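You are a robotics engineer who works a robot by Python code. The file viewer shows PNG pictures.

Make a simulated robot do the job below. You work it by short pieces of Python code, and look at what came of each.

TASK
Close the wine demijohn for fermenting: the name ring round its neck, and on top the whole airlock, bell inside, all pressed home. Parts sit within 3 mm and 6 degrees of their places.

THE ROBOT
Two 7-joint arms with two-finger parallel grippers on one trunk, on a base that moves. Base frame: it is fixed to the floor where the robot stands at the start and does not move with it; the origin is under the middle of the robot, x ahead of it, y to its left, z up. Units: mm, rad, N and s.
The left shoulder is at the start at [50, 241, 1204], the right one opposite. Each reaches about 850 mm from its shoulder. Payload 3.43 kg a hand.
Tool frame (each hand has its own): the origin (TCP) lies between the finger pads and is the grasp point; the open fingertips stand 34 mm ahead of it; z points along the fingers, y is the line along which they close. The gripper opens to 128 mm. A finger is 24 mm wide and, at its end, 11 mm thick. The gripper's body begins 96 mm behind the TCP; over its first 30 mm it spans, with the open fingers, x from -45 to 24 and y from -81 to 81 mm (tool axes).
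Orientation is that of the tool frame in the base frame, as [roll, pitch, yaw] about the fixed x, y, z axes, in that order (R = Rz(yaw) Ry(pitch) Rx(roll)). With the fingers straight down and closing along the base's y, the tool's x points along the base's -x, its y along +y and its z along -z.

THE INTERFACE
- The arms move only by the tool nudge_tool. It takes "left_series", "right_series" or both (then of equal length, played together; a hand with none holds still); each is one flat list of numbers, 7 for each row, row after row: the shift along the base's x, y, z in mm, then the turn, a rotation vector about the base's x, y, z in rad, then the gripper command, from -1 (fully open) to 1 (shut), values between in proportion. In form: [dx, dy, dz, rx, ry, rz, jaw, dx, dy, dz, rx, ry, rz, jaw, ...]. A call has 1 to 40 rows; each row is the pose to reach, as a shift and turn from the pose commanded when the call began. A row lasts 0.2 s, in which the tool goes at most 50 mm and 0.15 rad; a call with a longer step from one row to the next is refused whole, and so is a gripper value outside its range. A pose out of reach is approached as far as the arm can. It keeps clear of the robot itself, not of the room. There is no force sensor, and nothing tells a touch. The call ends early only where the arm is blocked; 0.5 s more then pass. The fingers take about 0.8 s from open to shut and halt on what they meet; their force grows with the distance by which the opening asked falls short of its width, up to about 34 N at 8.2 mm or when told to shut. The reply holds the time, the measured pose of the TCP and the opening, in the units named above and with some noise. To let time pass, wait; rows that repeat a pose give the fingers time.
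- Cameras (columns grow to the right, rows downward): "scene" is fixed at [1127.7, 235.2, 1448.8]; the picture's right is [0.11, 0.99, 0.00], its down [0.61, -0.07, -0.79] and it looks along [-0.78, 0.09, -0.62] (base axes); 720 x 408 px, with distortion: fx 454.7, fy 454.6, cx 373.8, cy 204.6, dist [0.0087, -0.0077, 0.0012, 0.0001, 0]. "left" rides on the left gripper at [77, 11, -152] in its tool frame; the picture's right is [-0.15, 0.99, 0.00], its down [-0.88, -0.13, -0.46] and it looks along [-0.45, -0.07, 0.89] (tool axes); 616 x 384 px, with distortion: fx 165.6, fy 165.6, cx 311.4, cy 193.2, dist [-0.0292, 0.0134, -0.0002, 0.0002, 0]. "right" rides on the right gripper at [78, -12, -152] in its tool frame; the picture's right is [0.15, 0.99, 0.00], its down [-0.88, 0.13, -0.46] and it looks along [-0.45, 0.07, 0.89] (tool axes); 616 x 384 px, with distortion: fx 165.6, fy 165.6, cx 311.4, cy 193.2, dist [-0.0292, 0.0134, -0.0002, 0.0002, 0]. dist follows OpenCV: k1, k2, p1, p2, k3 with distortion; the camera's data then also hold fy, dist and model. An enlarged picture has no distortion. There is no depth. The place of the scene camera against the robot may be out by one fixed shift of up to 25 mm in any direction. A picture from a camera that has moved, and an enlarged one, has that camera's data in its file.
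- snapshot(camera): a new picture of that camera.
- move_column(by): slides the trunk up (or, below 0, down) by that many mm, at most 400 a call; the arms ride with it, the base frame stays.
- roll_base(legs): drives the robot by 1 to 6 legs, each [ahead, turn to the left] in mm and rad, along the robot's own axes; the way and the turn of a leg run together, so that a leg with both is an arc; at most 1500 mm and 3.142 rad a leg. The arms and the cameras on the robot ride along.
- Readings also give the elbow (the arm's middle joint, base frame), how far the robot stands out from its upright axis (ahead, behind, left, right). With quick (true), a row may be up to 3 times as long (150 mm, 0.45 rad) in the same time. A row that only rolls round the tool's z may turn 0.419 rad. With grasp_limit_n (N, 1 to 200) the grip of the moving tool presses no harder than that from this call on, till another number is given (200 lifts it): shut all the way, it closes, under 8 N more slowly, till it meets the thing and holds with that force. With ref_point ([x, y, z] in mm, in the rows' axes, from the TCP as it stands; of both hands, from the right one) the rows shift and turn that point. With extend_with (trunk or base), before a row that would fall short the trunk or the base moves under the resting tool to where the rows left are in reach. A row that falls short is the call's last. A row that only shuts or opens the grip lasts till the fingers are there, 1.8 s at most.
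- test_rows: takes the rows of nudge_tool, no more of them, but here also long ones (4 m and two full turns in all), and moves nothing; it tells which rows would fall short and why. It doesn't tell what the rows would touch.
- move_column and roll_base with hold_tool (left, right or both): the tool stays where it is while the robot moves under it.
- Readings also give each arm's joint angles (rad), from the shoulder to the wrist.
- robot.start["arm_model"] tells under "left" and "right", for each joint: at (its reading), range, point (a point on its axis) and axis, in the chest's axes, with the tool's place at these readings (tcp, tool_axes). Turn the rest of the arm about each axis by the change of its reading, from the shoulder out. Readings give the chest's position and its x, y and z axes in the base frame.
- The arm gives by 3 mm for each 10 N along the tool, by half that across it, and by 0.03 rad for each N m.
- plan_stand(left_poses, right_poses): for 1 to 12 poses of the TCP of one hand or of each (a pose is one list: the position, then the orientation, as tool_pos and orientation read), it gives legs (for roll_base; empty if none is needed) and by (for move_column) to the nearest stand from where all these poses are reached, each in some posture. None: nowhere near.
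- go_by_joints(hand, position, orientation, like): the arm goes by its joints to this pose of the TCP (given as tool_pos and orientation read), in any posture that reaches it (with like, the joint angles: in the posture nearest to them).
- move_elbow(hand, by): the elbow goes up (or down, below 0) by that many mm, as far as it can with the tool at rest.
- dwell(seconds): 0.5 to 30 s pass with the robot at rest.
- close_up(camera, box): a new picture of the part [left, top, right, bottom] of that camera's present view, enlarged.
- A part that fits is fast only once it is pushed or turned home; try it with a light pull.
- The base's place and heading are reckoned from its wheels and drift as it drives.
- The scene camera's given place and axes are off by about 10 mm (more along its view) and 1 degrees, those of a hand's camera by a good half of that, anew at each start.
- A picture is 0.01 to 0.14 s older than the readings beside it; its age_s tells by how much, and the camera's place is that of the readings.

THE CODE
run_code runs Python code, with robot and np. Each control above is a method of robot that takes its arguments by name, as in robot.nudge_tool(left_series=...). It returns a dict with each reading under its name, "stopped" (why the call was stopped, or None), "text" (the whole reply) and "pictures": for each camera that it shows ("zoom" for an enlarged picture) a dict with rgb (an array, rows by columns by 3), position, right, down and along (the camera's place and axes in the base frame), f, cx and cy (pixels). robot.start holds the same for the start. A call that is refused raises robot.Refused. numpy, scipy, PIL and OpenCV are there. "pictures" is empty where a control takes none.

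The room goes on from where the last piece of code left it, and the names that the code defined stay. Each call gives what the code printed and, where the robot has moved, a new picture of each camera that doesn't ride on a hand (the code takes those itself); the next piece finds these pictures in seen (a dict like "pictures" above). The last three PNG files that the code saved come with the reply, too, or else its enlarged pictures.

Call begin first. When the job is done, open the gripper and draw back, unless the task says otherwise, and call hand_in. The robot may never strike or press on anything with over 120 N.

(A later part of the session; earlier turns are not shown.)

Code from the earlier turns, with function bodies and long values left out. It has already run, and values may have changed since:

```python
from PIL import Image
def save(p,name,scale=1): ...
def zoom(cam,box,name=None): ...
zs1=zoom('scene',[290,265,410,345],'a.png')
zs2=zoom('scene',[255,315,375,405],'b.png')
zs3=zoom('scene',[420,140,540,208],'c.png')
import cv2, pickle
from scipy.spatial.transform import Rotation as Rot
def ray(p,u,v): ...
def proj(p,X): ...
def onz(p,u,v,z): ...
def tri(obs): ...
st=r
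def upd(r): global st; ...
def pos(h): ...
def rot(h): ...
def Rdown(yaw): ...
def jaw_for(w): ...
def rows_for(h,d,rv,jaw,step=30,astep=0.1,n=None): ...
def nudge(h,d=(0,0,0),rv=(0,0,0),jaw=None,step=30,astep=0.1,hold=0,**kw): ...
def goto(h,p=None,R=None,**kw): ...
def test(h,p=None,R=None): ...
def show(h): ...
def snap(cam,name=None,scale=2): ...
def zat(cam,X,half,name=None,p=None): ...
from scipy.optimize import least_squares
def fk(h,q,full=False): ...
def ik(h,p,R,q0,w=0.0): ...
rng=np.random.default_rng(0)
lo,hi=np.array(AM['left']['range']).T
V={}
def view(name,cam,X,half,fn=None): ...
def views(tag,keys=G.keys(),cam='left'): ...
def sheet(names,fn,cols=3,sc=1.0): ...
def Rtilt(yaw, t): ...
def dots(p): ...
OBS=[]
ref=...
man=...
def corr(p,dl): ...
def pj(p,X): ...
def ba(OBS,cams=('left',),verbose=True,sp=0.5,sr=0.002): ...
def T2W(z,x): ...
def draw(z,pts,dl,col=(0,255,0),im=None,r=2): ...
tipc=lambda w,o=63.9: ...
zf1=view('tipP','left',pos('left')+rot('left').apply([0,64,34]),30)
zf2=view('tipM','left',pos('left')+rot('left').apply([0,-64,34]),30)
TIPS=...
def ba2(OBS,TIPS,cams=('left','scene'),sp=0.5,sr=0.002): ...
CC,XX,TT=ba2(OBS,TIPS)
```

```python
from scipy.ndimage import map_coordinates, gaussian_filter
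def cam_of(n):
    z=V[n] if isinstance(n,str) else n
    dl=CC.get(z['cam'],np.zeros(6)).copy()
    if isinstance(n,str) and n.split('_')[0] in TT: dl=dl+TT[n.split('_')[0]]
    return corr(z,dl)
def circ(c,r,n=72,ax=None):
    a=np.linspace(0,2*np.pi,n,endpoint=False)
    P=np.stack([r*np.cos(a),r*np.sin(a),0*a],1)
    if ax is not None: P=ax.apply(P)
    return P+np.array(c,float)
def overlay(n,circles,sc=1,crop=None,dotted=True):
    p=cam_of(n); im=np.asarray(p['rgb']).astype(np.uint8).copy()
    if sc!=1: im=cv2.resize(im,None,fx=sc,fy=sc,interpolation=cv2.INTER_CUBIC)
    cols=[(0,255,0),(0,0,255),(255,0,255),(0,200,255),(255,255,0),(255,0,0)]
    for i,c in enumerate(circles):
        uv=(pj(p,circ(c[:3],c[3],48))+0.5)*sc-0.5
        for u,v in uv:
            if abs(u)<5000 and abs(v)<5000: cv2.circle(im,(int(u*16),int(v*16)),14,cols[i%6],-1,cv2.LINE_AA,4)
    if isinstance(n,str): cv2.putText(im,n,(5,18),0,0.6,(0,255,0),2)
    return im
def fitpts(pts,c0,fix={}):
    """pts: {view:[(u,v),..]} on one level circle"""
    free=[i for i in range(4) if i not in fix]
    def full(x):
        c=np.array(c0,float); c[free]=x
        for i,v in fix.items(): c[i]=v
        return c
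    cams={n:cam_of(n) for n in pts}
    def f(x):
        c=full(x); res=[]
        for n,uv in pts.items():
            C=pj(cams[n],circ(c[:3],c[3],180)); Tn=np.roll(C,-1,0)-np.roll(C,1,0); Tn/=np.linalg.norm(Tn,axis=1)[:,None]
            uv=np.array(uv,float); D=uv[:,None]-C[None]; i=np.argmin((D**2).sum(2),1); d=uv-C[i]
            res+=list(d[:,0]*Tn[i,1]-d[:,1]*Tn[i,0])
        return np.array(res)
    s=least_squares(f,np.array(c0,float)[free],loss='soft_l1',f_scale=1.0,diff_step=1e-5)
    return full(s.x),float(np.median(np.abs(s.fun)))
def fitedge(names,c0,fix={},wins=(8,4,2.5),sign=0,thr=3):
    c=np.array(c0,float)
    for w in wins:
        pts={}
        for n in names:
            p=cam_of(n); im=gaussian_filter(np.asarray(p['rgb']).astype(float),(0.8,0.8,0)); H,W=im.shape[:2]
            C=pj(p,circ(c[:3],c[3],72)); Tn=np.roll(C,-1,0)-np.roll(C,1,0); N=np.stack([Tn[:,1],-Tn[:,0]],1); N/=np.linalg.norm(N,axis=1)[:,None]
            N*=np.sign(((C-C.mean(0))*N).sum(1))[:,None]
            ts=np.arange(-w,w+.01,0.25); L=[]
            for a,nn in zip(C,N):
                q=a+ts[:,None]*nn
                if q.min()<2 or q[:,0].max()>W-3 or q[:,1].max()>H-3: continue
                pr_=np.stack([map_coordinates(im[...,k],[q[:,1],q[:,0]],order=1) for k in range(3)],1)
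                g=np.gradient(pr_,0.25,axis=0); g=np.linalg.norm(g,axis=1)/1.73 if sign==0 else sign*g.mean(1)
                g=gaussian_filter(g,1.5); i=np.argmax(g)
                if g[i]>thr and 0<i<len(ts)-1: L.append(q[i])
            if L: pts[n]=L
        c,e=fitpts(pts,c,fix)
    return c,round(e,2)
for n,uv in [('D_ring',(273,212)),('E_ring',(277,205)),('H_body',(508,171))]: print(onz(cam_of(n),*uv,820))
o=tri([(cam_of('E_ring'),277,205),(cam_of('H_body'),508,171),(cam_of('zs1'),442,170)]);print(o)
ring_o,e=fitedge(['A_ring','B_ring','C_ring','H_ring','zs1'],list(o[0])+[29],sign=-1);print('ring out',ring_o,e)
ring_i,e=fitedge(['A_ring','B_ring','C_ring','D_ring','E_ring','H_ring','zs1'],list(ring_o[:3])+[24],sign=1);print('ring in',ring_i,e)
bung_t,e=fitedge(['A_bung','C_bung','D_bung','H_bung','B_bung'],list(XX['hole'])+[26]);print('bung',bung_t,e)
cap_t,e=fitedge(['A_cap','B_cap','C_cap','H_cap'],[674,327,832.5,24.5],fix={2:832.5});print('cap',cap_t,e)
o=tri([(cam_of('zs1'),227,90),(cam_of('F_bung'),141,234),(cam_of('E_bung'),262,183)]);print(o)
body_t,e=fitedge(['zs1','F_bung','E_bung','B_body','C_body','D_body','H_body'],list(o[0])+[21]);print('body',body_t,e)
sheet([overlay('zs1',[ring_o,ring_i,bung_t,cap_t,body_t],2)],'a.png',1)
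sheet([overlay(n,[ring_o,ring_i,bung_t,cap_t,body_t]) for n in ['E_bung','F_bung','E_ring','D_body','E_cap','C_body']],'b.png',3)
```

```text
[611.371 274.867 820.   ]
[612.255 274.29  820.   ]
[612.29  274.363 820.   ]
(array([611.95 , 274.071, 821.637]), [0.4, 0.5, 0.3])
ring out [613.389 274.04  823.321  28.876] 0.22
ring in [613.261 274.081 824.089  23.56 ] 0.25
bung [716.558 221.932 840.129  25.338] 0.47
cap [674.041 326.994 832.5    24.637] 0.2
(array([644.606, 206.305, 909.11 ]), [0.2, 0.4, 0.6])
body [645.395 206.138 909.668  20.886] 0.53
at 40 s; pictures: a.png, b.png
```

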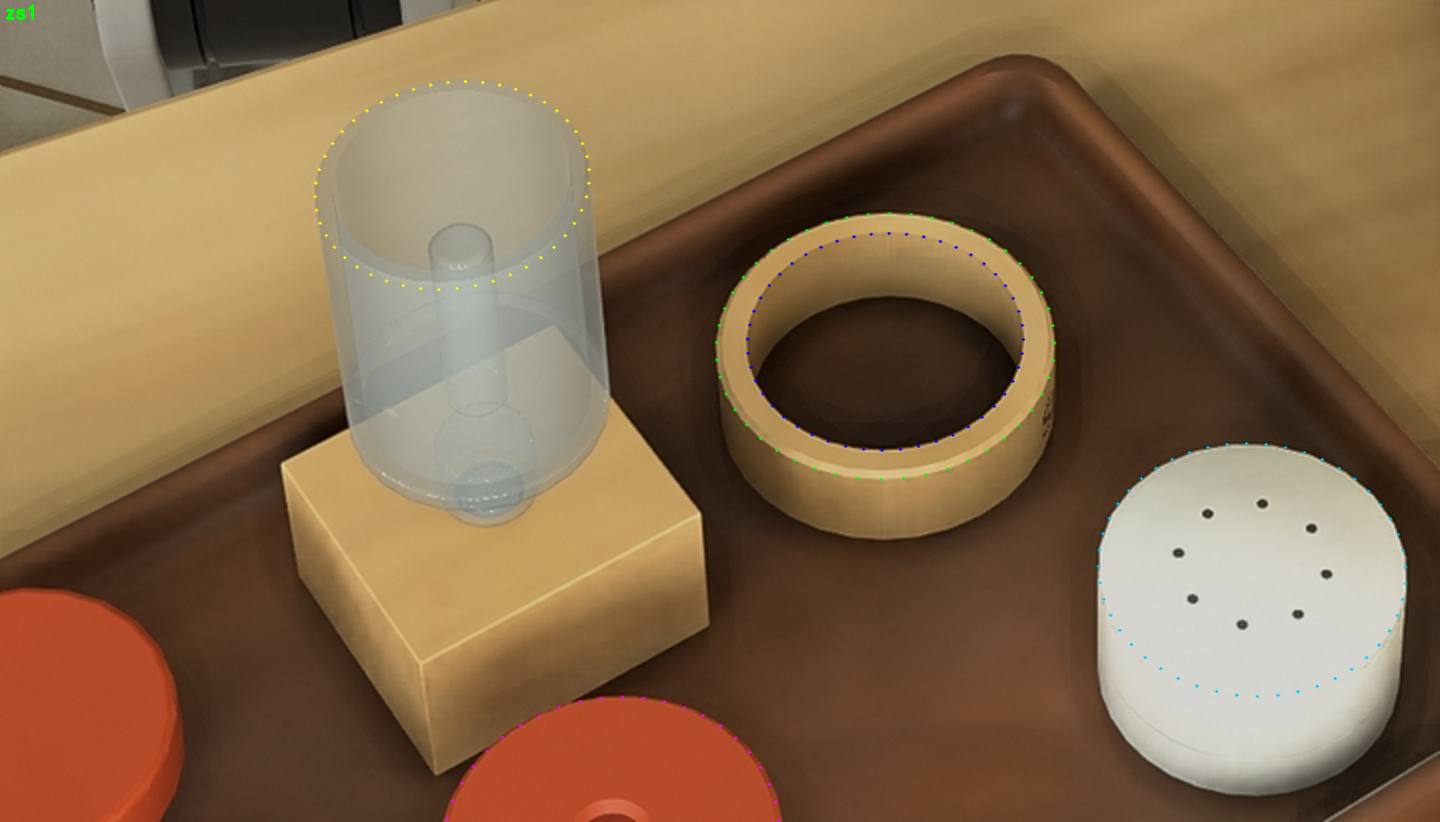

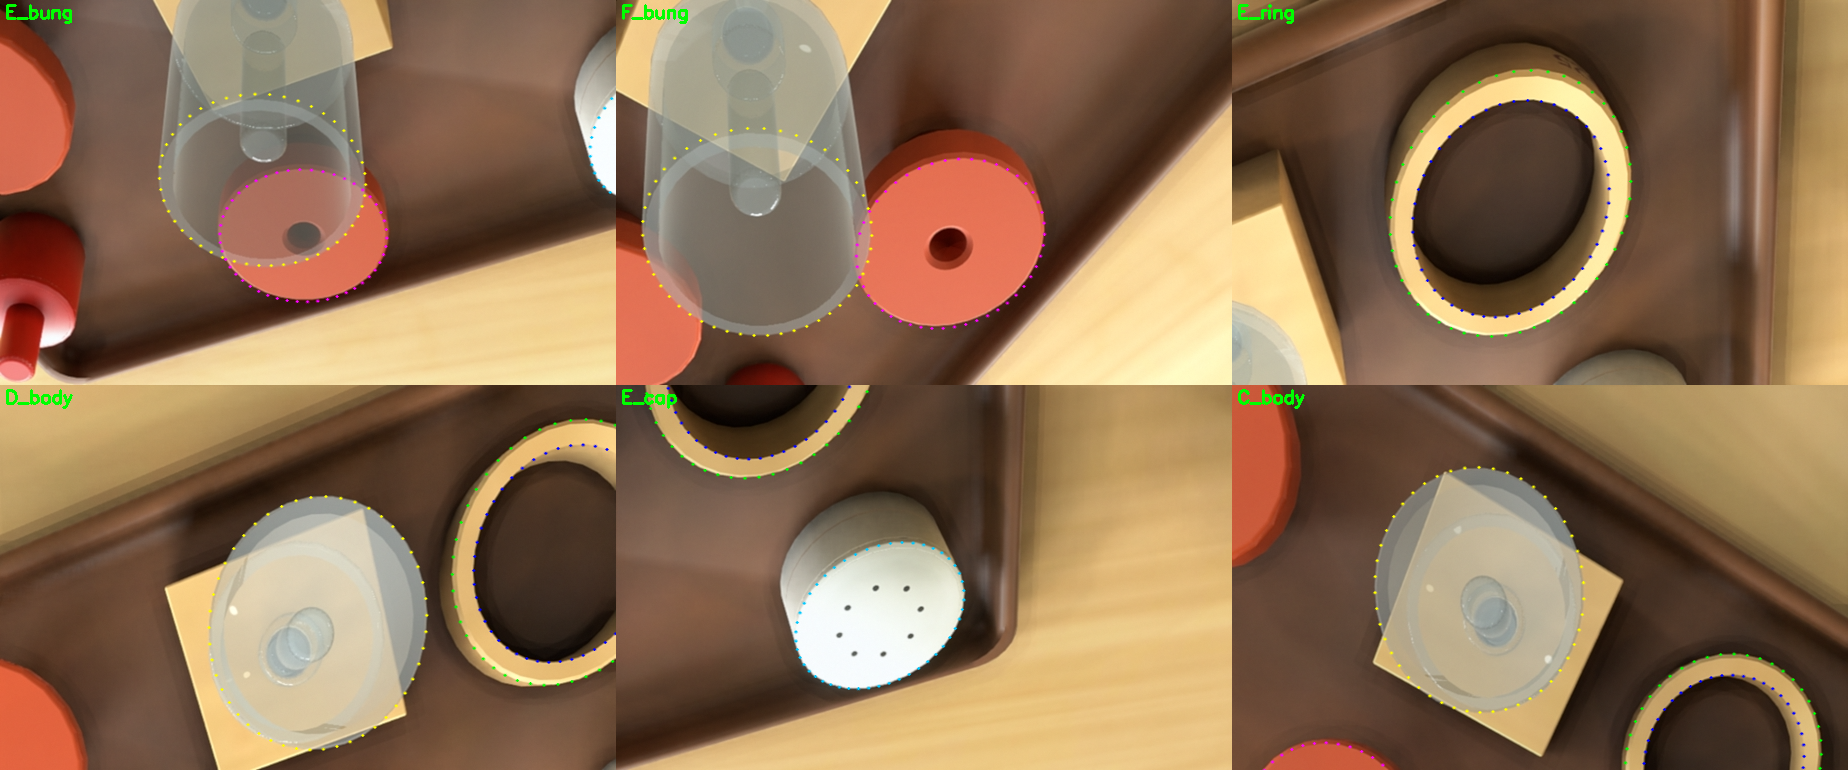

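```python
def zof(n,uv,c,r,z0):
    cc,e=fitpts({n:[uv]},[c[0],c[1],z0,r],{0:c[0],1:c[1],3:r}); return round(cc[2],1)
print('ring bottom',zof('zs1',(442.3,269.3),ring_o,29,805),'inner',zof('zs1',(445,148),ring_i,23.56,805))
print('cap bottom',zof('zs1',(627,397.5),cap_t,24.5,805))
print('body bottom',zof('zs1',(240,255),body_t,20.5,850))
print('block bottom',zof('zs1',(218.5,387),XX['K4'],0.01,805))
print('tube top',tri([(cam_of('zs1'),230,124),(cam_of('E_bung'),263,145),(cam_of('F_bung'),140,196)]))
print('bung flange bottom',zof('zs2',(474,230),bung_t,25.5,828))
bell_s,e=fitpts({'zs2':[(160,290),(257,283),(210,329),(235,247),(175,318),(247,311)],'E_bell':[(249,175),(348,190),(298,147),(330,210),(270,152)],'F_bell':[(260,182),(353,185),(307,150),(330,212)]},[756.5,135.2,842,14]);print('bell shoulder',bell_s,e)
print('bell bottom',zof('zs2',(219,380),bell_s,bell_s[3],805))
kn,e=fitedge(['zs2','E_bell','F_bell','D_bell'],list(XX['knob'])+[5],wins=(4,3));print('knob',kn,e)
goto('left',[600,400,1140],Rdown(0.3)); 
for tag,P,R in [('N1',[570,475,1120],Rdown(0.3)),('N2',[570,440,1120],Rdown(-0.6)),('N3',[560,500,1120],Rdown(1.1)),('N4',[550,465,1110],Rtilt(0.3,0.4))]:
    t=test('left',P,R); print(tag,t)
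    if 'every row' not in t: continue
    goto('left',P,R); upd(robot.dwell(seconds=0.5)); show('left'); view(tag+'_neck','left',[543,466,1045],45)
sheet([n for n in V if n.endswith('_neck')],'a.png',2,1.5)
```

```text
ring bottom 807.5 inner 807.2
cap bottom 805.9
body bottom 856.4
block bottom 806.7
tube top (array([645.825, 206.1  , 895.05 ]), [0.1, 0.1, 0.1])
bung flange bottom 829.4
bell shoulder [756.533 135.479 838.273  15.208] 0.808667916775712
bell bottom 807.5
knob [756.74  135.557 864.092   5.274] 0.68
N1 every row is in reach
left [ 569.6  473.2 1119.1] [ 3.138 -0.001 -2.837] open 127.8 q [2.45, 0.99, -2.206, 1.819, 2.028, -1.606, 0.689] elbow [285.9, 566.5, 1335.3] chest [263.5, 48.3, 1201.8]
N2 every row is in reach
left [ 570.3  441.  1119.4] [-3.14   0.     2.538] open 127.8 q [2.372, 0.969, -2.082, 1.873, 2.03, -1.618, -0.103] elbow [299.1, 566.8, 1334.0] chest [263.3, 48.4, 1204.5]
N3 every row is in reach
left [ 560.9  500.7 1120.7] [-3.14   0.002 -2.043] open 127.8 q [2.449, 1.059, -2.194, 1.796, 1.988, -1.653, 1.419] elbow [273.2, 577.8, 1322.3] chest [263.3, 48.4, 1204.6]
N4 every row is in reach
left [ 550.8  464.6 1110.3] [ 3.137  0.398 -2.837] open 127.8 q [2.525, 1.318, -2.126, 2.276, 1.658, -1.478, 0.92] elbow [211.5, 593.1, 1276.8] chest [262.5, 48.0, 1204.3]
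at 54 s; pictures: scene, a.png
```

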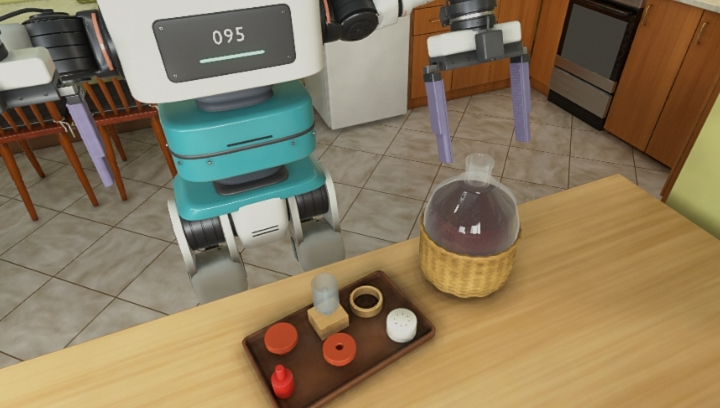

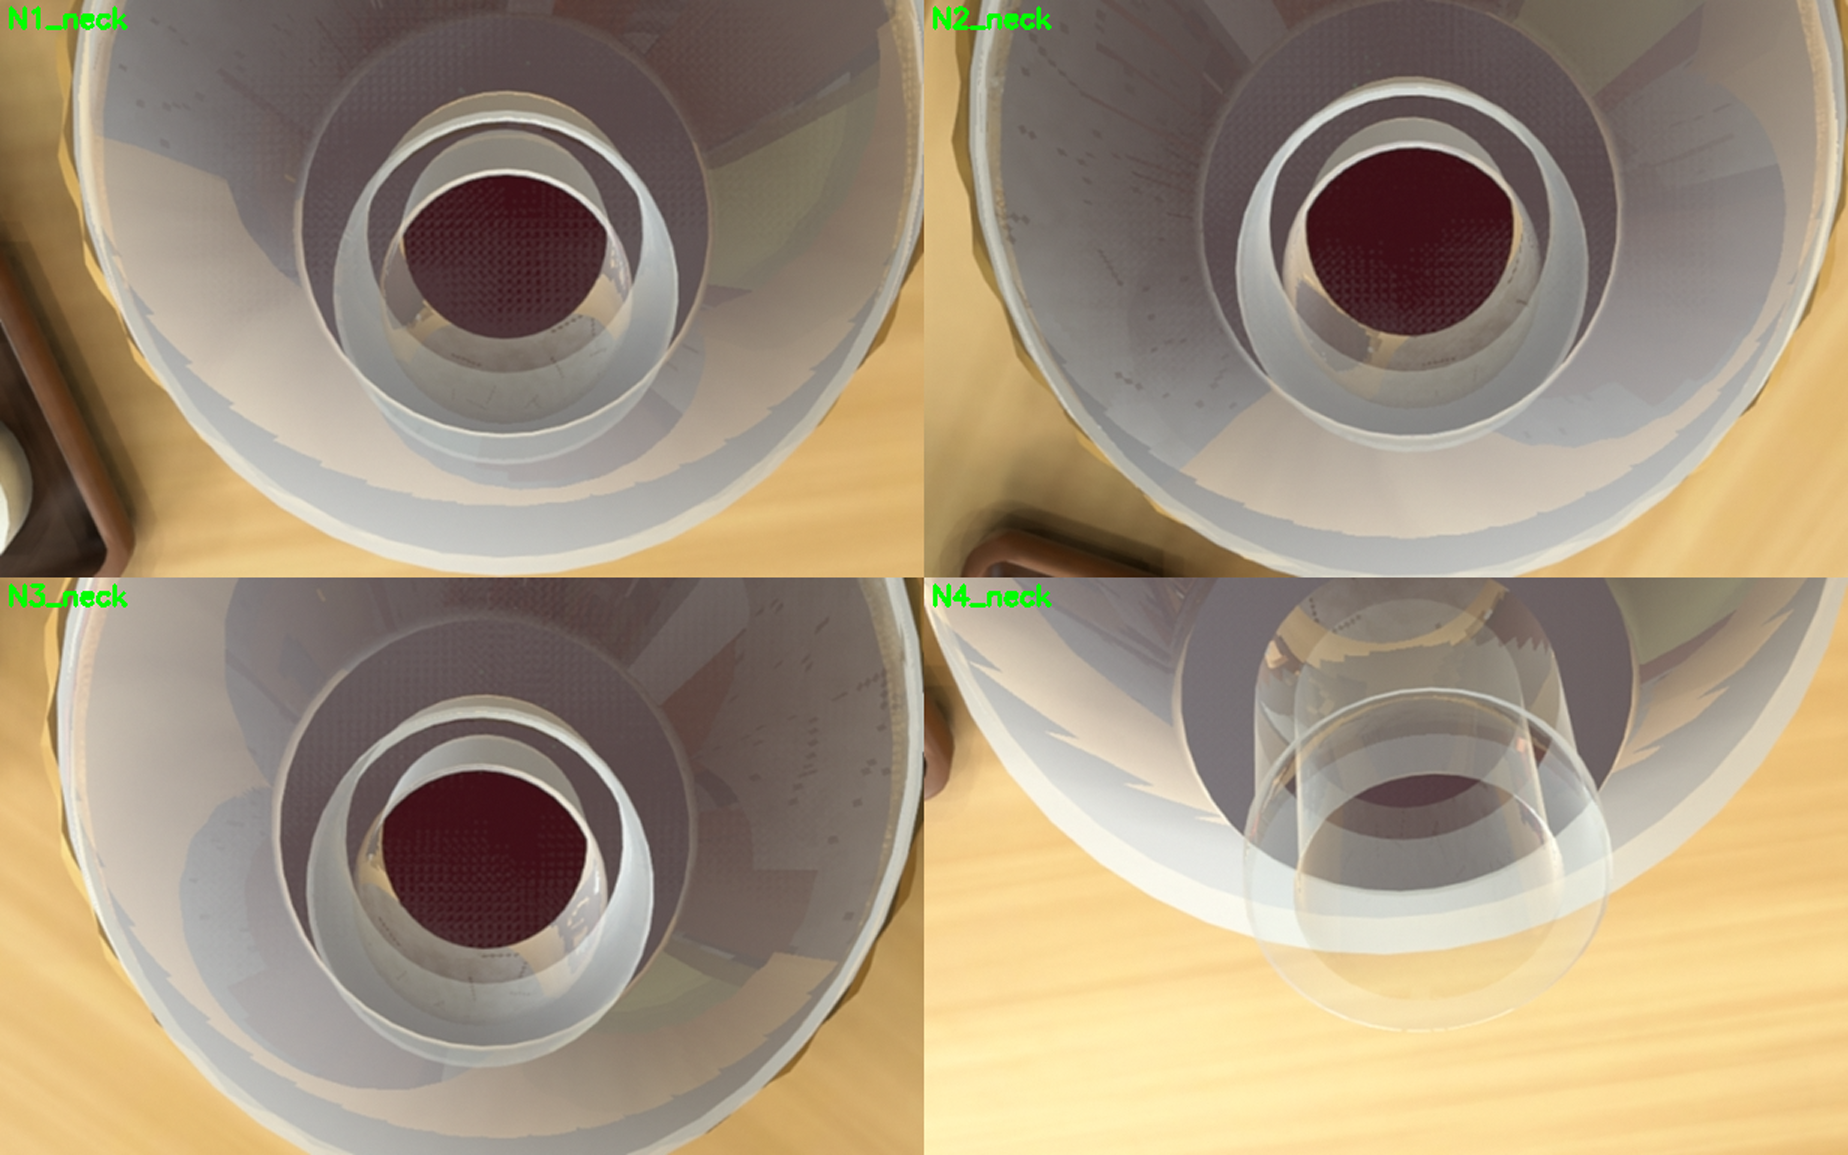

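```python
def S(pts,ox,oy,s=1.5): return [((u-ox+0.5)/s-0.5,(v-oy+0.5)/s-0.5) for u,v in pts]
inn={'N1_neck':S([(382,290),(633,290),(505,174),(505,418)],0,0),'N2_neck':S([(1283,275),(1540,272),(1410,146),(1410,407)],924,0),
'N3_neck':S([(356,890),(609,890),(482,770),(482,1025)],0,577.5),'N4_neck':S([(1295,895),(1562,890),(1428,774),(1428,1000)],924,577.5)}
ni,e=fitpts(inn,[543,466,1050,15]);print('inner top',ni,e)
bot={'N1_neck':S([(505,129),(505,338),(403,235),(608,235)],0,0),'N2_neck':S([(1410,117),(1410,335),(1306,225),(1515,225)],924,0),'N3_neck':S([(483,734),(483,948),(382,842),(588,842)],0,577.5),'N4_neck':S([(1405,806)],924,577.5)}
nb,e=fitpts(bot,[543,466,1010,15]);print('inner bottom',nb,e)
sh={'N1_neck':S([(297,220),(712,215),(505,436),(500,14)],0,0),'N2_neck':S([(1198,215),(1622,210),(1410,436)],924,0),'N3_neck':S([(274,835),(696,830),(484,1048),(484,617)],0,577.5),'N4_neck':S([(1177,690),(1637,670),(1405,892)],924,577.5),'zs3':[(229,238),(455,265),(340,313),(345,185)]}
ns,e=fitpts(sh,[543,466,1010,30]);print('shoulder',ns,e)
no,e=fitpts({'zs3':[(275,118),(446,130),(358,78),(360,167)],'N1_neck':S([(335,300),(677,300),(505,463)],0,0),'N2_neck':S([(1237,275),(1588,272),(1410,450)],924,0),'N3_neck':S([(307,895),(653,890),(482,1066)],0,577.5),'N4_neck':S([(1245,890),(1612,880),(1428,1031)],924,577.5)},[543,466,1050,21]);print('outer',no,e)
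sheet([overlay(n,[ni,nb,ns,no],1.3) for n in ['zs3','N1_neck','N3_neck','N4_neck']],'a.png',2)
```

```text
inner top [ 544.012  469.729 1051.222   16.168] 3.172952022076115
inner bottom [ 544.112  469.764 1008.867   15.436] 1.8263776866221726
shoulder [ 544.067  470.081 1008.597   31.389] 1.8042868023447147
outer [ 544.185  469.906 1049.99    22.388] 1.691532415805045
at 54 s; pictures: a.png
```

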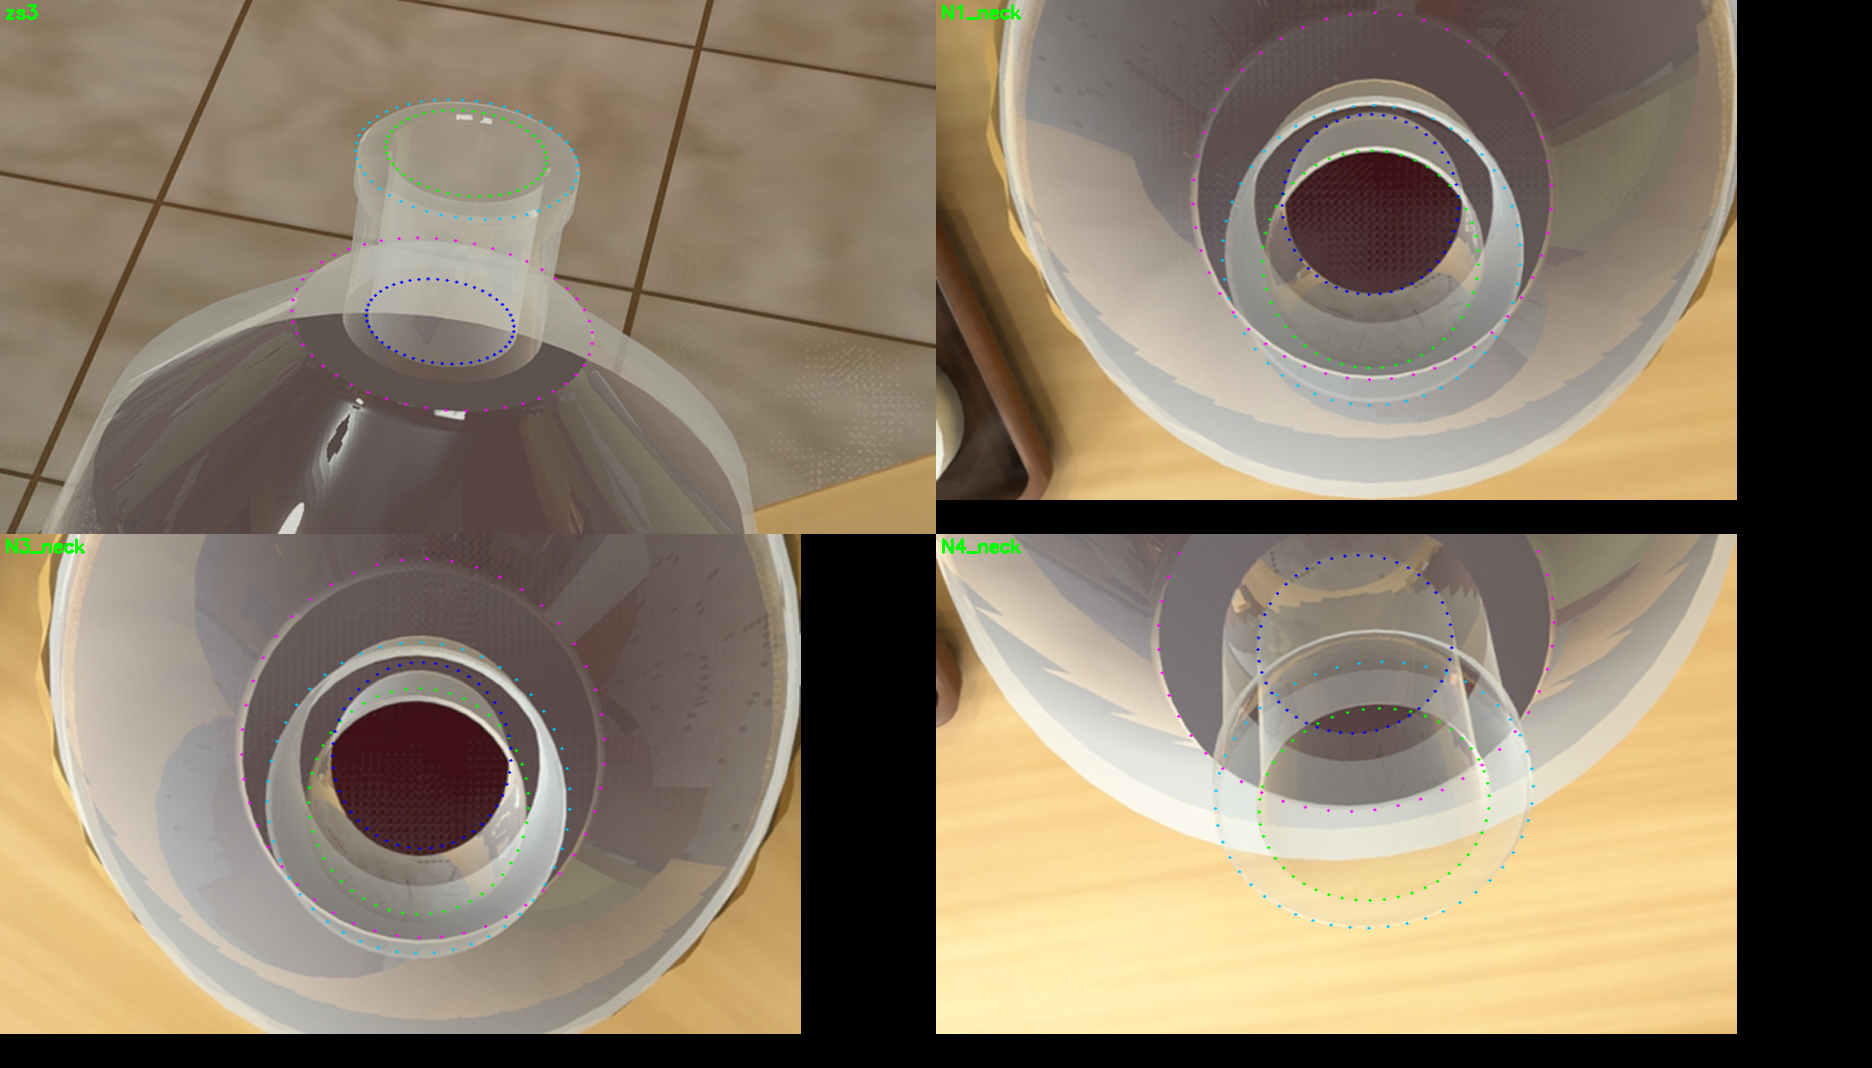

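```python
NECK=np.array([544.1,469.9,1051.0])
az=np.radians(-80); zd=-np.array([np.cos(az),np.sin(az),0])
def Rside(up):
    x=np.array([0,0,up*1.0]); return Rot.from_matrix(np.array([x,np.cross(zd,x),zd]).T)
for up,zz in ((1,1010),(-1,1135)):
    P=NECK-zd*520; P[2]=zz
    print(up,P,np.linalg.norm((Rside(up)*rot('right').inv()).as_rotvec()),test('right',P,Rside(up)))
    sols=[]
    for k in range(10):
        q,e,mg=ik('right',P,Rside(up),np.array(st['right_joint angles']) if k==0 else rng.uniform(lo,hi))
        if e<2 and not any(np.abs(q-s).max()<0.1 for s in sols):
            sols.append(q); P2=P+zd*270; q2,e2,m2=ik('right',P2,Rside(up),q); print(q,round(mg,2),fk('right',q,True)[2][3],'|',q2,round(e2,1),round(m2,2))
```

```text
1 [ 634.397  -42.2   1010.   ] 2.168286291261201 every row is in reach
[-0.362  0.962  0.104  1.981 -0.627  1.169 -1.611] 0.53 [ 415.792 -424.472 1033.029] | [ 0.462  0.653 -0.974  2.046 -1.17   0.413 -1.192] 0.0 0.47
[-0.955  2.127 -0.074  1.981 -2.43  -1.225  0.289] 0.2 [ 597.547 -377.113 1281.733] | [-1.152  2.566  0.56   2.214 -1.618 -0.722 -0.09 ] 64.4 0.0
[-0.265  0.61   0.285  1.981  2.207 -1.43   1.802] 0.53 [ 390.681 -355.584  957.182] | [ 0.231  0.471 -0.676  2.046  1.694 -0.679  2.087] 0.0 0.47
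-1 [ 634.397  -42.2   1135.   ] 2.0228823878907956 right hand would fall short: row 13, 14, 15, 16, 17, 18, 19, 20, 21 (row 13: joint 1, 4, 7 at its end (1 is at the shoulder); short by 4.0 mm and 0.122 rad; another posture of the arm reaches the last pose; with extend_with the robot looks for a place from which the rows are in reach)
[-0.047  0.622  0.446  2.171  2.238 -1.433 -0.88 ] 0.34 [ 443.51  -344.894  956.848] | [ 0.526  0.502 -0.67   2.242  1.462 -0.697 -0.452] 0.0 0.27
[2.432 0.277 2.566 2.171 1.127 1.838 0.13 ] 0.0 [ 605.74  -197.914 1417.325] | [ 2.401 -0.401  2.566  2.225  1.649  2.007  0.351] 177.7 0.0
[-0.367  1.096  0.399  2.171 -0.503  1.085  1.839] 0.34 [ 434.717 -443.501 1071.845] | [ 1.294  0.827 -1.531  2.242  0.113  0.034  1.208] 0.0 0.27
[ 0.579  1.726 -0.914  2.171  0.164  0.98   1.152] 0.34 [ 466.182 -464.604 1237.861] | [ 1.294  0.827 -1.531  2.242  0.113  0.034  1.208] 0.0 0.27
[-0.218  2.093 -0.391  2.171 -2.527 -1.15  -2.455] 0.34 [ 510.207 -412.988 1344.836] | [-1.152  2.48   0.864  2.196 -1.691 -0.533 -3.002] 15.8 0.0
at 54 s; pictures: scene
```

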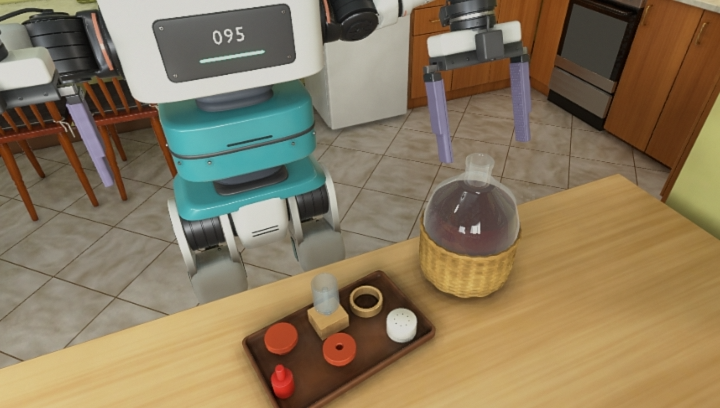

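```python
RP=NECK-zd*520; RP[2]=1010
goto('right',RP,Rside(1)); upd(robot.dwell(seconds=0.5)); show('right')
snap('right','a.png')
view('R0_neck','right',NECK,51,'b.png')
```

```text
right [ 633.3  -43.  1010.9] [-2.068 -1.568  0.675] open 128.3 q [1.127, 1.508, -1.799, 1.981, 0.105, 1.005, -2.292] elbow [504.2, -451.6, 1183.0] chest [262.5, 48.0, 1204.3]
at 59 s; pictures: scene, a.png, b.png
```

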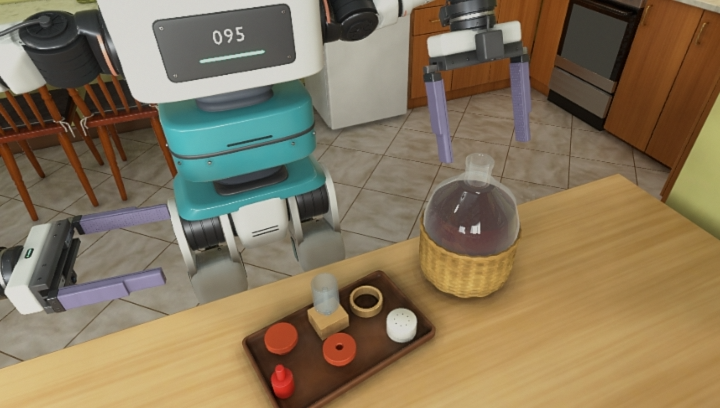

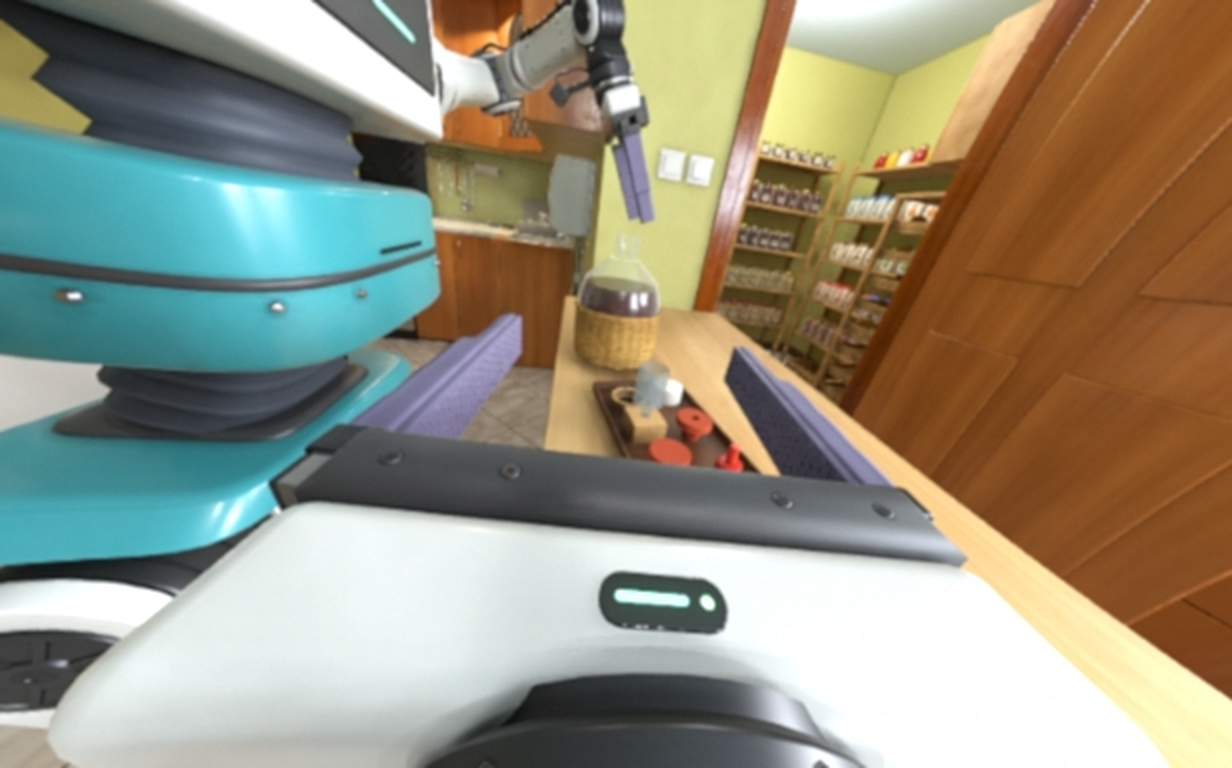

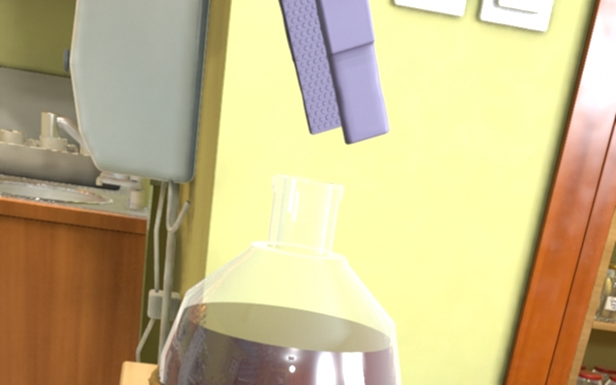

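```python
YAW=-0.3; RD=Rdown(YAW)
def settle(h,P,R,tol=0.4,n=3,**kw):
    goto(h,P,R,**kw)
    for i in range(n):
        e=np.linalg.norm(np.array(P)-pos(h)); a=np.linalg.norm((R*rot(h).inv()).as_rotvec())
        if e<tol and a<0.004: break
        goto(h,P,R)
    print('at',pos(h),'err',pos(h)-P,(rot(h)*R.inv()).as_rotvec())
goto('left',[560,440,1140],RD)
goto('left',[613.3,274.1,1120],RD,jaw=jaw_for(76))
settle('left',np.array([613.3,274.1,900.]),RD); show('left')
view('g1','left',ring_o[:3],51); view('g1s','scene',ring_o[:3]+[0,0,20],70)
c,e=fitedge(['g1'],ring_i,fix={2:ring_i[2]},sign=1);print(c,e)
sheet([overlay('g1',[ring_i,ring_o]),overlay('g1s',[ring_i])],'a.png',2)
```

```text
at [614.5 274.4 900.8] err [1.2 0.3 0.8] [ 0.005 -0.002 -0.004]
left [614.5 274.4 900.8] [3.136 0.    2.838] open 75.8 q [1.927, 0.431, -2.215, 1.929, 1.733, -1.018, 0.744] elbow [468.5, 483.9, 1290.1] chest [262.1, 48.4, 1204.4]
[612.589 273.651 824.089  23.567] 0.02
at 66 s; pictures: scene, a.png
```

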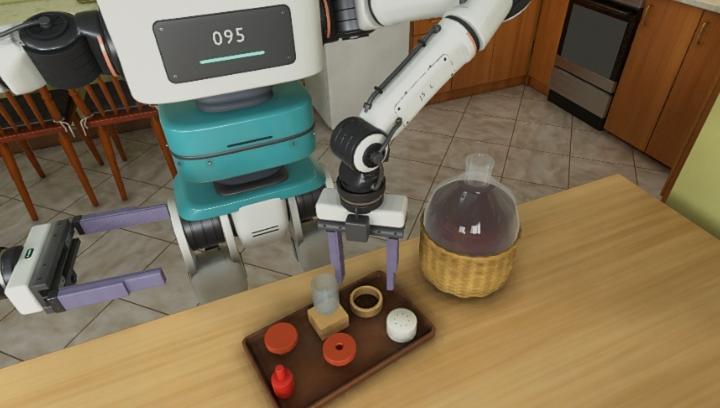

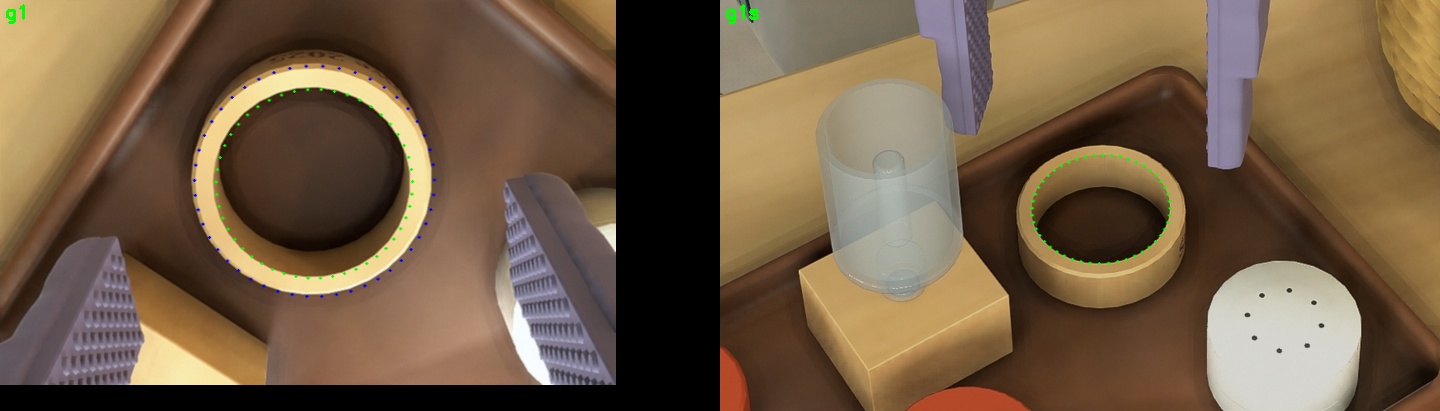

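```python
for d in [(0,0,0),(0,0,0),(-1,0,0),(-1,0,0),(1,0,0),(0,-1,0),(0,1,0),(0,0,-1),(0,0,0)]:
    p0=pos('left'); nudge('left',d); 
    view('g1','left',ring_o[:3],51); c,e=fitedge(['g1'],ring_i,fix={2:ring_i[2]},sign=1,wins=(8,3))
    print(d,pos('left'),pos('left')-p0,(rot('left')*RD.inv()).as_rotvec()*1000,c,st['clock'])
```

```text
(0, 0, 0) [614.6 274.4 900.9] [0.1 0.  0.1] [ 5.34  -1.662 -3.593] [612.555 273.575 824.089  23.571] 66.7
(0, 0, 0) [614.5 274.5 900.8] [-0.1  0.1 -0.1] [ 5.34  -1.662 -3.593] [612.503 273.505 824.089  23.554] 67.0
(-1, 0, 0) [613.4 273.6 899.2] [-1.1 -0.9 -1.6] [ 5.34  -1.662 -3.593] [612.502 274.949 824.089  23.518] 67.5
(-1, 0, 0) [611.  272.3 901. ] [-2.4 -1.3  1.8] [ 5.34  -1.662 -3.593] [612.475 274.22  824.089  23.356] 68.2
(1, 0, 0) [613.1 274.4 899.8] [ 2.1  2.1 -1.2] [ 5.34  -1.662 -3.593] [612.032 273.658 824.089  23.417] 68.5
(0, -1, 0) [612.8 272.4 900.2] [-0.3 -2.   0.4] [ 5.34  -1.662 -3.593] [611.918 273.59  824.089  23.413] 69.0
(0, 1, 0) [613.4 273.4 899.7] [ 0.6  1.  -0.5] [ 5.34  -1.662 -3.593] [612.573 275.183 824.089  23.562] 69.5
(0, 0, -1) [613.2 273.4 897.9] [-0.2  0.  -1.8] [ 5.34  -1.662 -3.593] [613.159 273.776 824.089  23.624] 69.9
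(0, 0, 0) [613.2 273.4 897.9] [0. 0. 0.] [ 5.34  -1.662 -3.593] [613.122 273.659 824.089  23.642] 70.2
at 70 s; pictures: scene, 229_zoom.png, 232_zoom.png, 235_zoom.png
```

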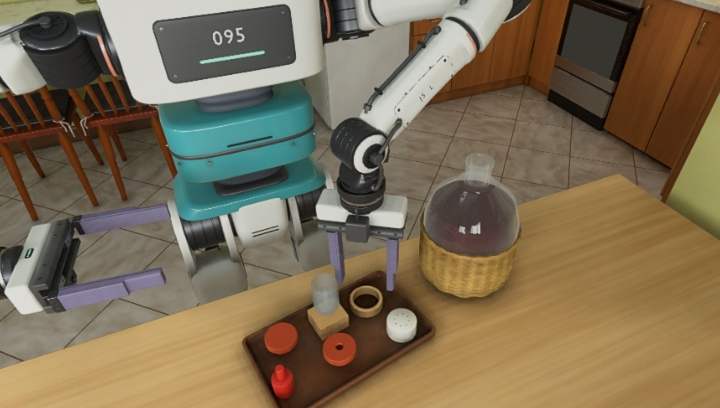

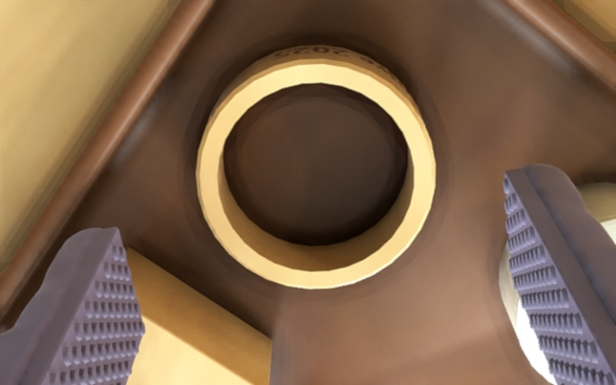

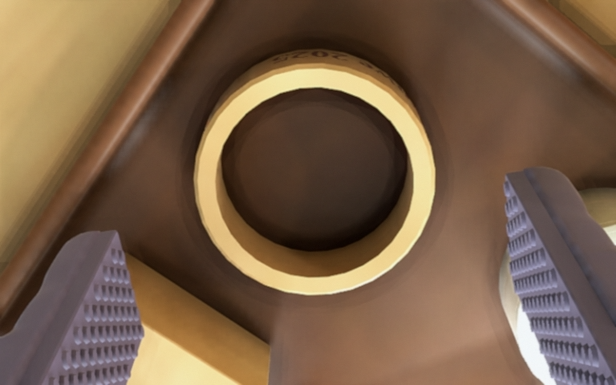

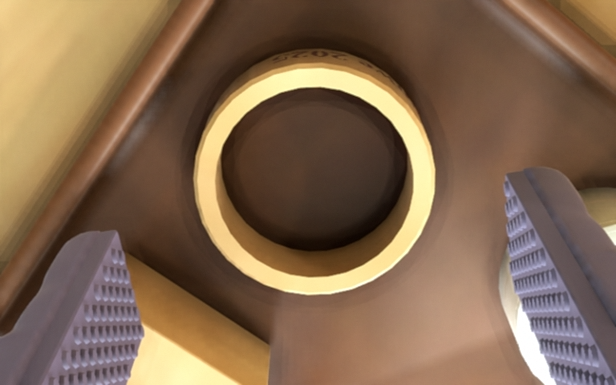

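```python
# left camera in tool axes, from the stored views
Ms=[];Ps=[]
for n,z in V.items():
    if z['cam']=='left' and 'Lp' in z:
        Ri=z['LR'].inv(); Ps.append(Ri.apply(z['position']-z['Lp'])); Ms.append(Ri.apply(np.array([z['right'],z['down'],z['along']])))
Ps=np.array(Ps);Ms=np.array(Ms); print(np.median(Ps,0),Ps.std(0),np.median(Ms,0),Ms.std(0).max())
CAMP=np.median(Ps,0);CAMM=np.median(Ms,0)
def aspose(n,P,R,new=None):
    """copy of left view n with its camera placed by the given tool pose"""
    z=dict(V[n]); z['position']=np.array(P)+R.apply(CAMP); z['right'],z['down'],z['along']=R.apply(CAMM); V[new or n+'c']=z; return new or n+'c'
P0=np.array([613.3,274.1,899.])
for d in [(0,0,0),(-1,0,0),(-1,0,0),(1,0,0),(1,0,0),(0,-1,0),(0,1,0),(0,0,1),(0,0,-1),(0.5,0,0),(0,0.5,0)]:
    nudge('left',d); 
    view('g1','left',ring_o[:3],51); c,e=fitedge([aspose('g1',P0,RD)],ring_i,fix={2:ring_i[2]},sign=1,wins=(8,3))
    print(d,pos('left'),c)
Image.new('RGB',(8,8)).save('a.png')
```

```text
[  77.187   11.513 -151.472] [0.373 0.828 0.741] [[-0.146  0.989  0.   ]
 [-0.881 -0.13  -0.456]
 [-0.451 -0.066  0.89 ]] 0.0011000311733473196
(0, 0, 0) [613.2 273.3 897.9] [612.772 273.813 824.089  23.498]
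(-1, 0, 0) [611.6 273.2 899.2] [613.962 273.888 824.089  23.501]
(-1, 0, 0) [611.2 272.7 899. ] [615.025 273.733 824.089  23.498]
(1, 0, 0) [612.8 274.2 898.4] [613.882 273.647 824.089  23.5  ]
(1, 0, 0) [611.8 274.2 897.8] [612.718 273.77  824.089  23.492]
(0, -1, 0) [612.6 272.  898.7] [612.848 274.831 824.089  23.489]
(0, 1, 0) [612.5 274.2 900.6] [612.795 274.046 824.089  23.488]
(0, 0, 1) [612.3 274.  900.5] [612.473 274.028 824.089  23.411]
(0, 0, -1) [611.9 274.3 899.3] [612.808 273.846 824.089  23.494]
(0.5, 0, 0) [611.9 274.3 899.2] [612.762 273.822 824.089  23.498]
(0, 0.5, 0) [613.7 274.5 899. ] [612.705 272.999 824.089  23.498]
at 75 s; pictures: scene, a.png
```

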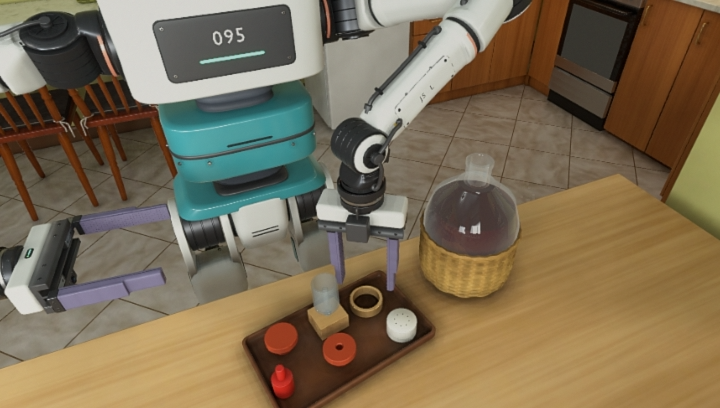

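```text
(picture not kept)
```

```python
CP=np.array([613.2,274.2,898.9]); CR=RD; LOG=[]
def mv(P=None,R=None,d=None,quiet=False,**kw):
    global CP,CR
    if d is not None: P=CP+np.array(d,float)
    P=CP if P is None else np.array(P,float); R=CR if R is None else R
    r=nudge('left',P-CP,(R*CR.inv()).as_rotvec(),**kw); CP=P.copy(); CR=R
    e=pos('left')-CP; a=(rot('left')*CR.inv()).as_rotvec()*1000; LOG.append(np.r_[e,a])
    if not quiet: print('cmd',CP,'err',e,'mrad',a.round(1),'open',st['left_opening'],'t',st['clock'])
    return r
def lview(name,X,half=40):
    view(name,'left',X,half); aspose(name,CP,CR,name); return name
for a in (0.03,-0.03,0.03,-0.03,0.03,0):
    mv(R=Rdown(YAW+a))
print(np.mean(LOG,0))
```

```text
cmd [613.2 274.2 898.9] err [0.5 0.5 0. ] mrad [ 4.   1.  -4.6] open 75.8 t 75.6
cmd [613.2 274.2 898.9] err [0.5 0.4 0.1] mrad [5.9 0.1 4.4] open 75.8 t 76.0
cmd [613.2 274.2 898.9] err [0.4 0.4 0. ] mrad [ 4.7 -0.3 -5.6] open 75.8 t 76.4
cmd [613.2 274.2 898.9] err [0.5 0.4 0. ] mrad [ 5.6 -0.9  3.4] open 75.8 t 76.8
cmd [613.2 274.2 898.9] err [0.4 0.4 0. ] mrad [ 5.7 -0.5 -5.6] open 75.8 t 77.2
cmd [613.2 274.2 898.9] err [ 1.6  0.4 -0.4] mrad [ 5.9  0.3 -1.6] open 75.8 t 77.6
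[ 0.65   0.417 -0.05   5.306 -0.061 -1.596]
at 78 s; pictures: scene
```

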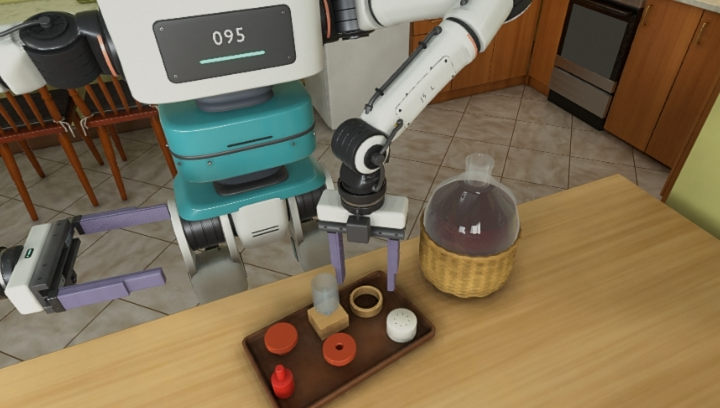

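```python
mv([613.0,274.0,860],step=15)
mv([613.0,274.0,845],step=8)
lview('g2',ring_o[:3],51); view('g2s','scene',ring_o[:3]+[0,0,10],60)
c,e=fitedge(['g2'],ring_i,fix={3:23.53},sign=1);print(c,e)
sheet([overlay('g2',[ring_i]),overlay('g2s',[ring_i])],'a.png',2)
```

```text
cmd [613. 274. 860.] err [ 0.9  0.  -0.6] mrad [ 4.7 -0.4 -2.6] open 75.8 t 78.6
cmd [613. 274. 845.] err [0.3 0.2 0.5] mrad [ 5.3  1.5 -1.6] open 75.8 t 79.5
[612.375 273.409 822.959  23.53 ] 0.22
at 79 s; pictures: scene, a.png
```

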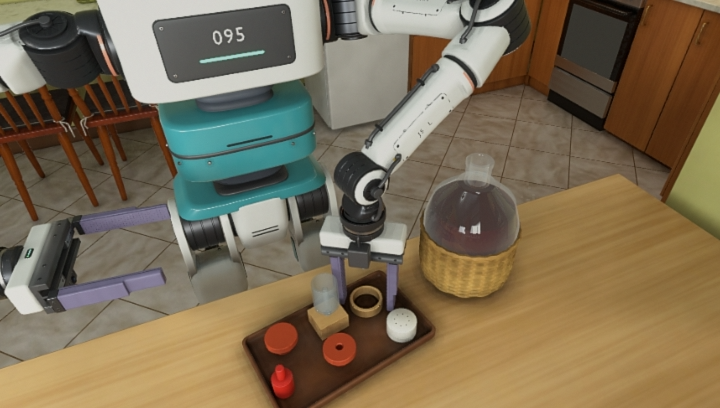

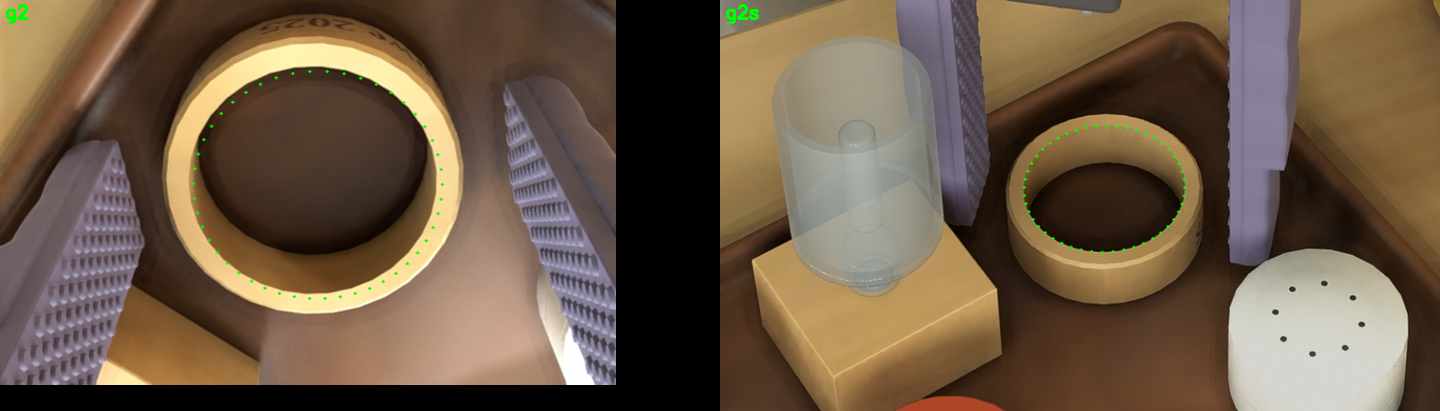

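```python
mv(d=[-0.5,-0.4,0])
mv(jaw=1.0,grasp_limit_n=20,hold=2)
mv(d=[0,0,20],step=8)
mv([612.5,273.6,980],step=25)
lview('g3',CP+[0,0,-22],51); view('g3s','scene',CP+[0,0,-22],60)
c,e=fitedge(['g3'],list(CP+[0,0,-22])+[23.53],fix={3:23.53},sign=0);print(c[:3]-CP,e)
c2,e=fitedge(['g3','g3s'],c,fix={3:23.53},sign=0,wins=(4,3));print(c2[:3]-CP,e)
sheet([overlay('g3',[c]),overlay('g3s',[c])],'a.png',2)
```

```text
cmd [612.5 273.6 845. ] err [0.7 0.7 0.3] mrad [ 6.2  1.2 -3.6] open 75.8 t 79.8
cmd [612.5 273.6 845. ] err [0.6 0.7 0.3] mrad [ 6.2  1.2 -3.6] open 55.3 t 81.4
cmd [612.5 273.6 865. ] err [ 0.1 -0.5  0.8] mrad [ 6.2  1.2 -3.6] open 55.3 t 82.5
cmd [612.5 273.6 980. ] err [-0.8 -1.3  0.6] mrad [ 6.2  1.2 -3.6] open 55.3 t 83.9
[ -0.375   0.241 -21.416] 0.17
[ -0.441   0.258 -21.287] 0.25
at 84 s; pictures: scene, a.png
```

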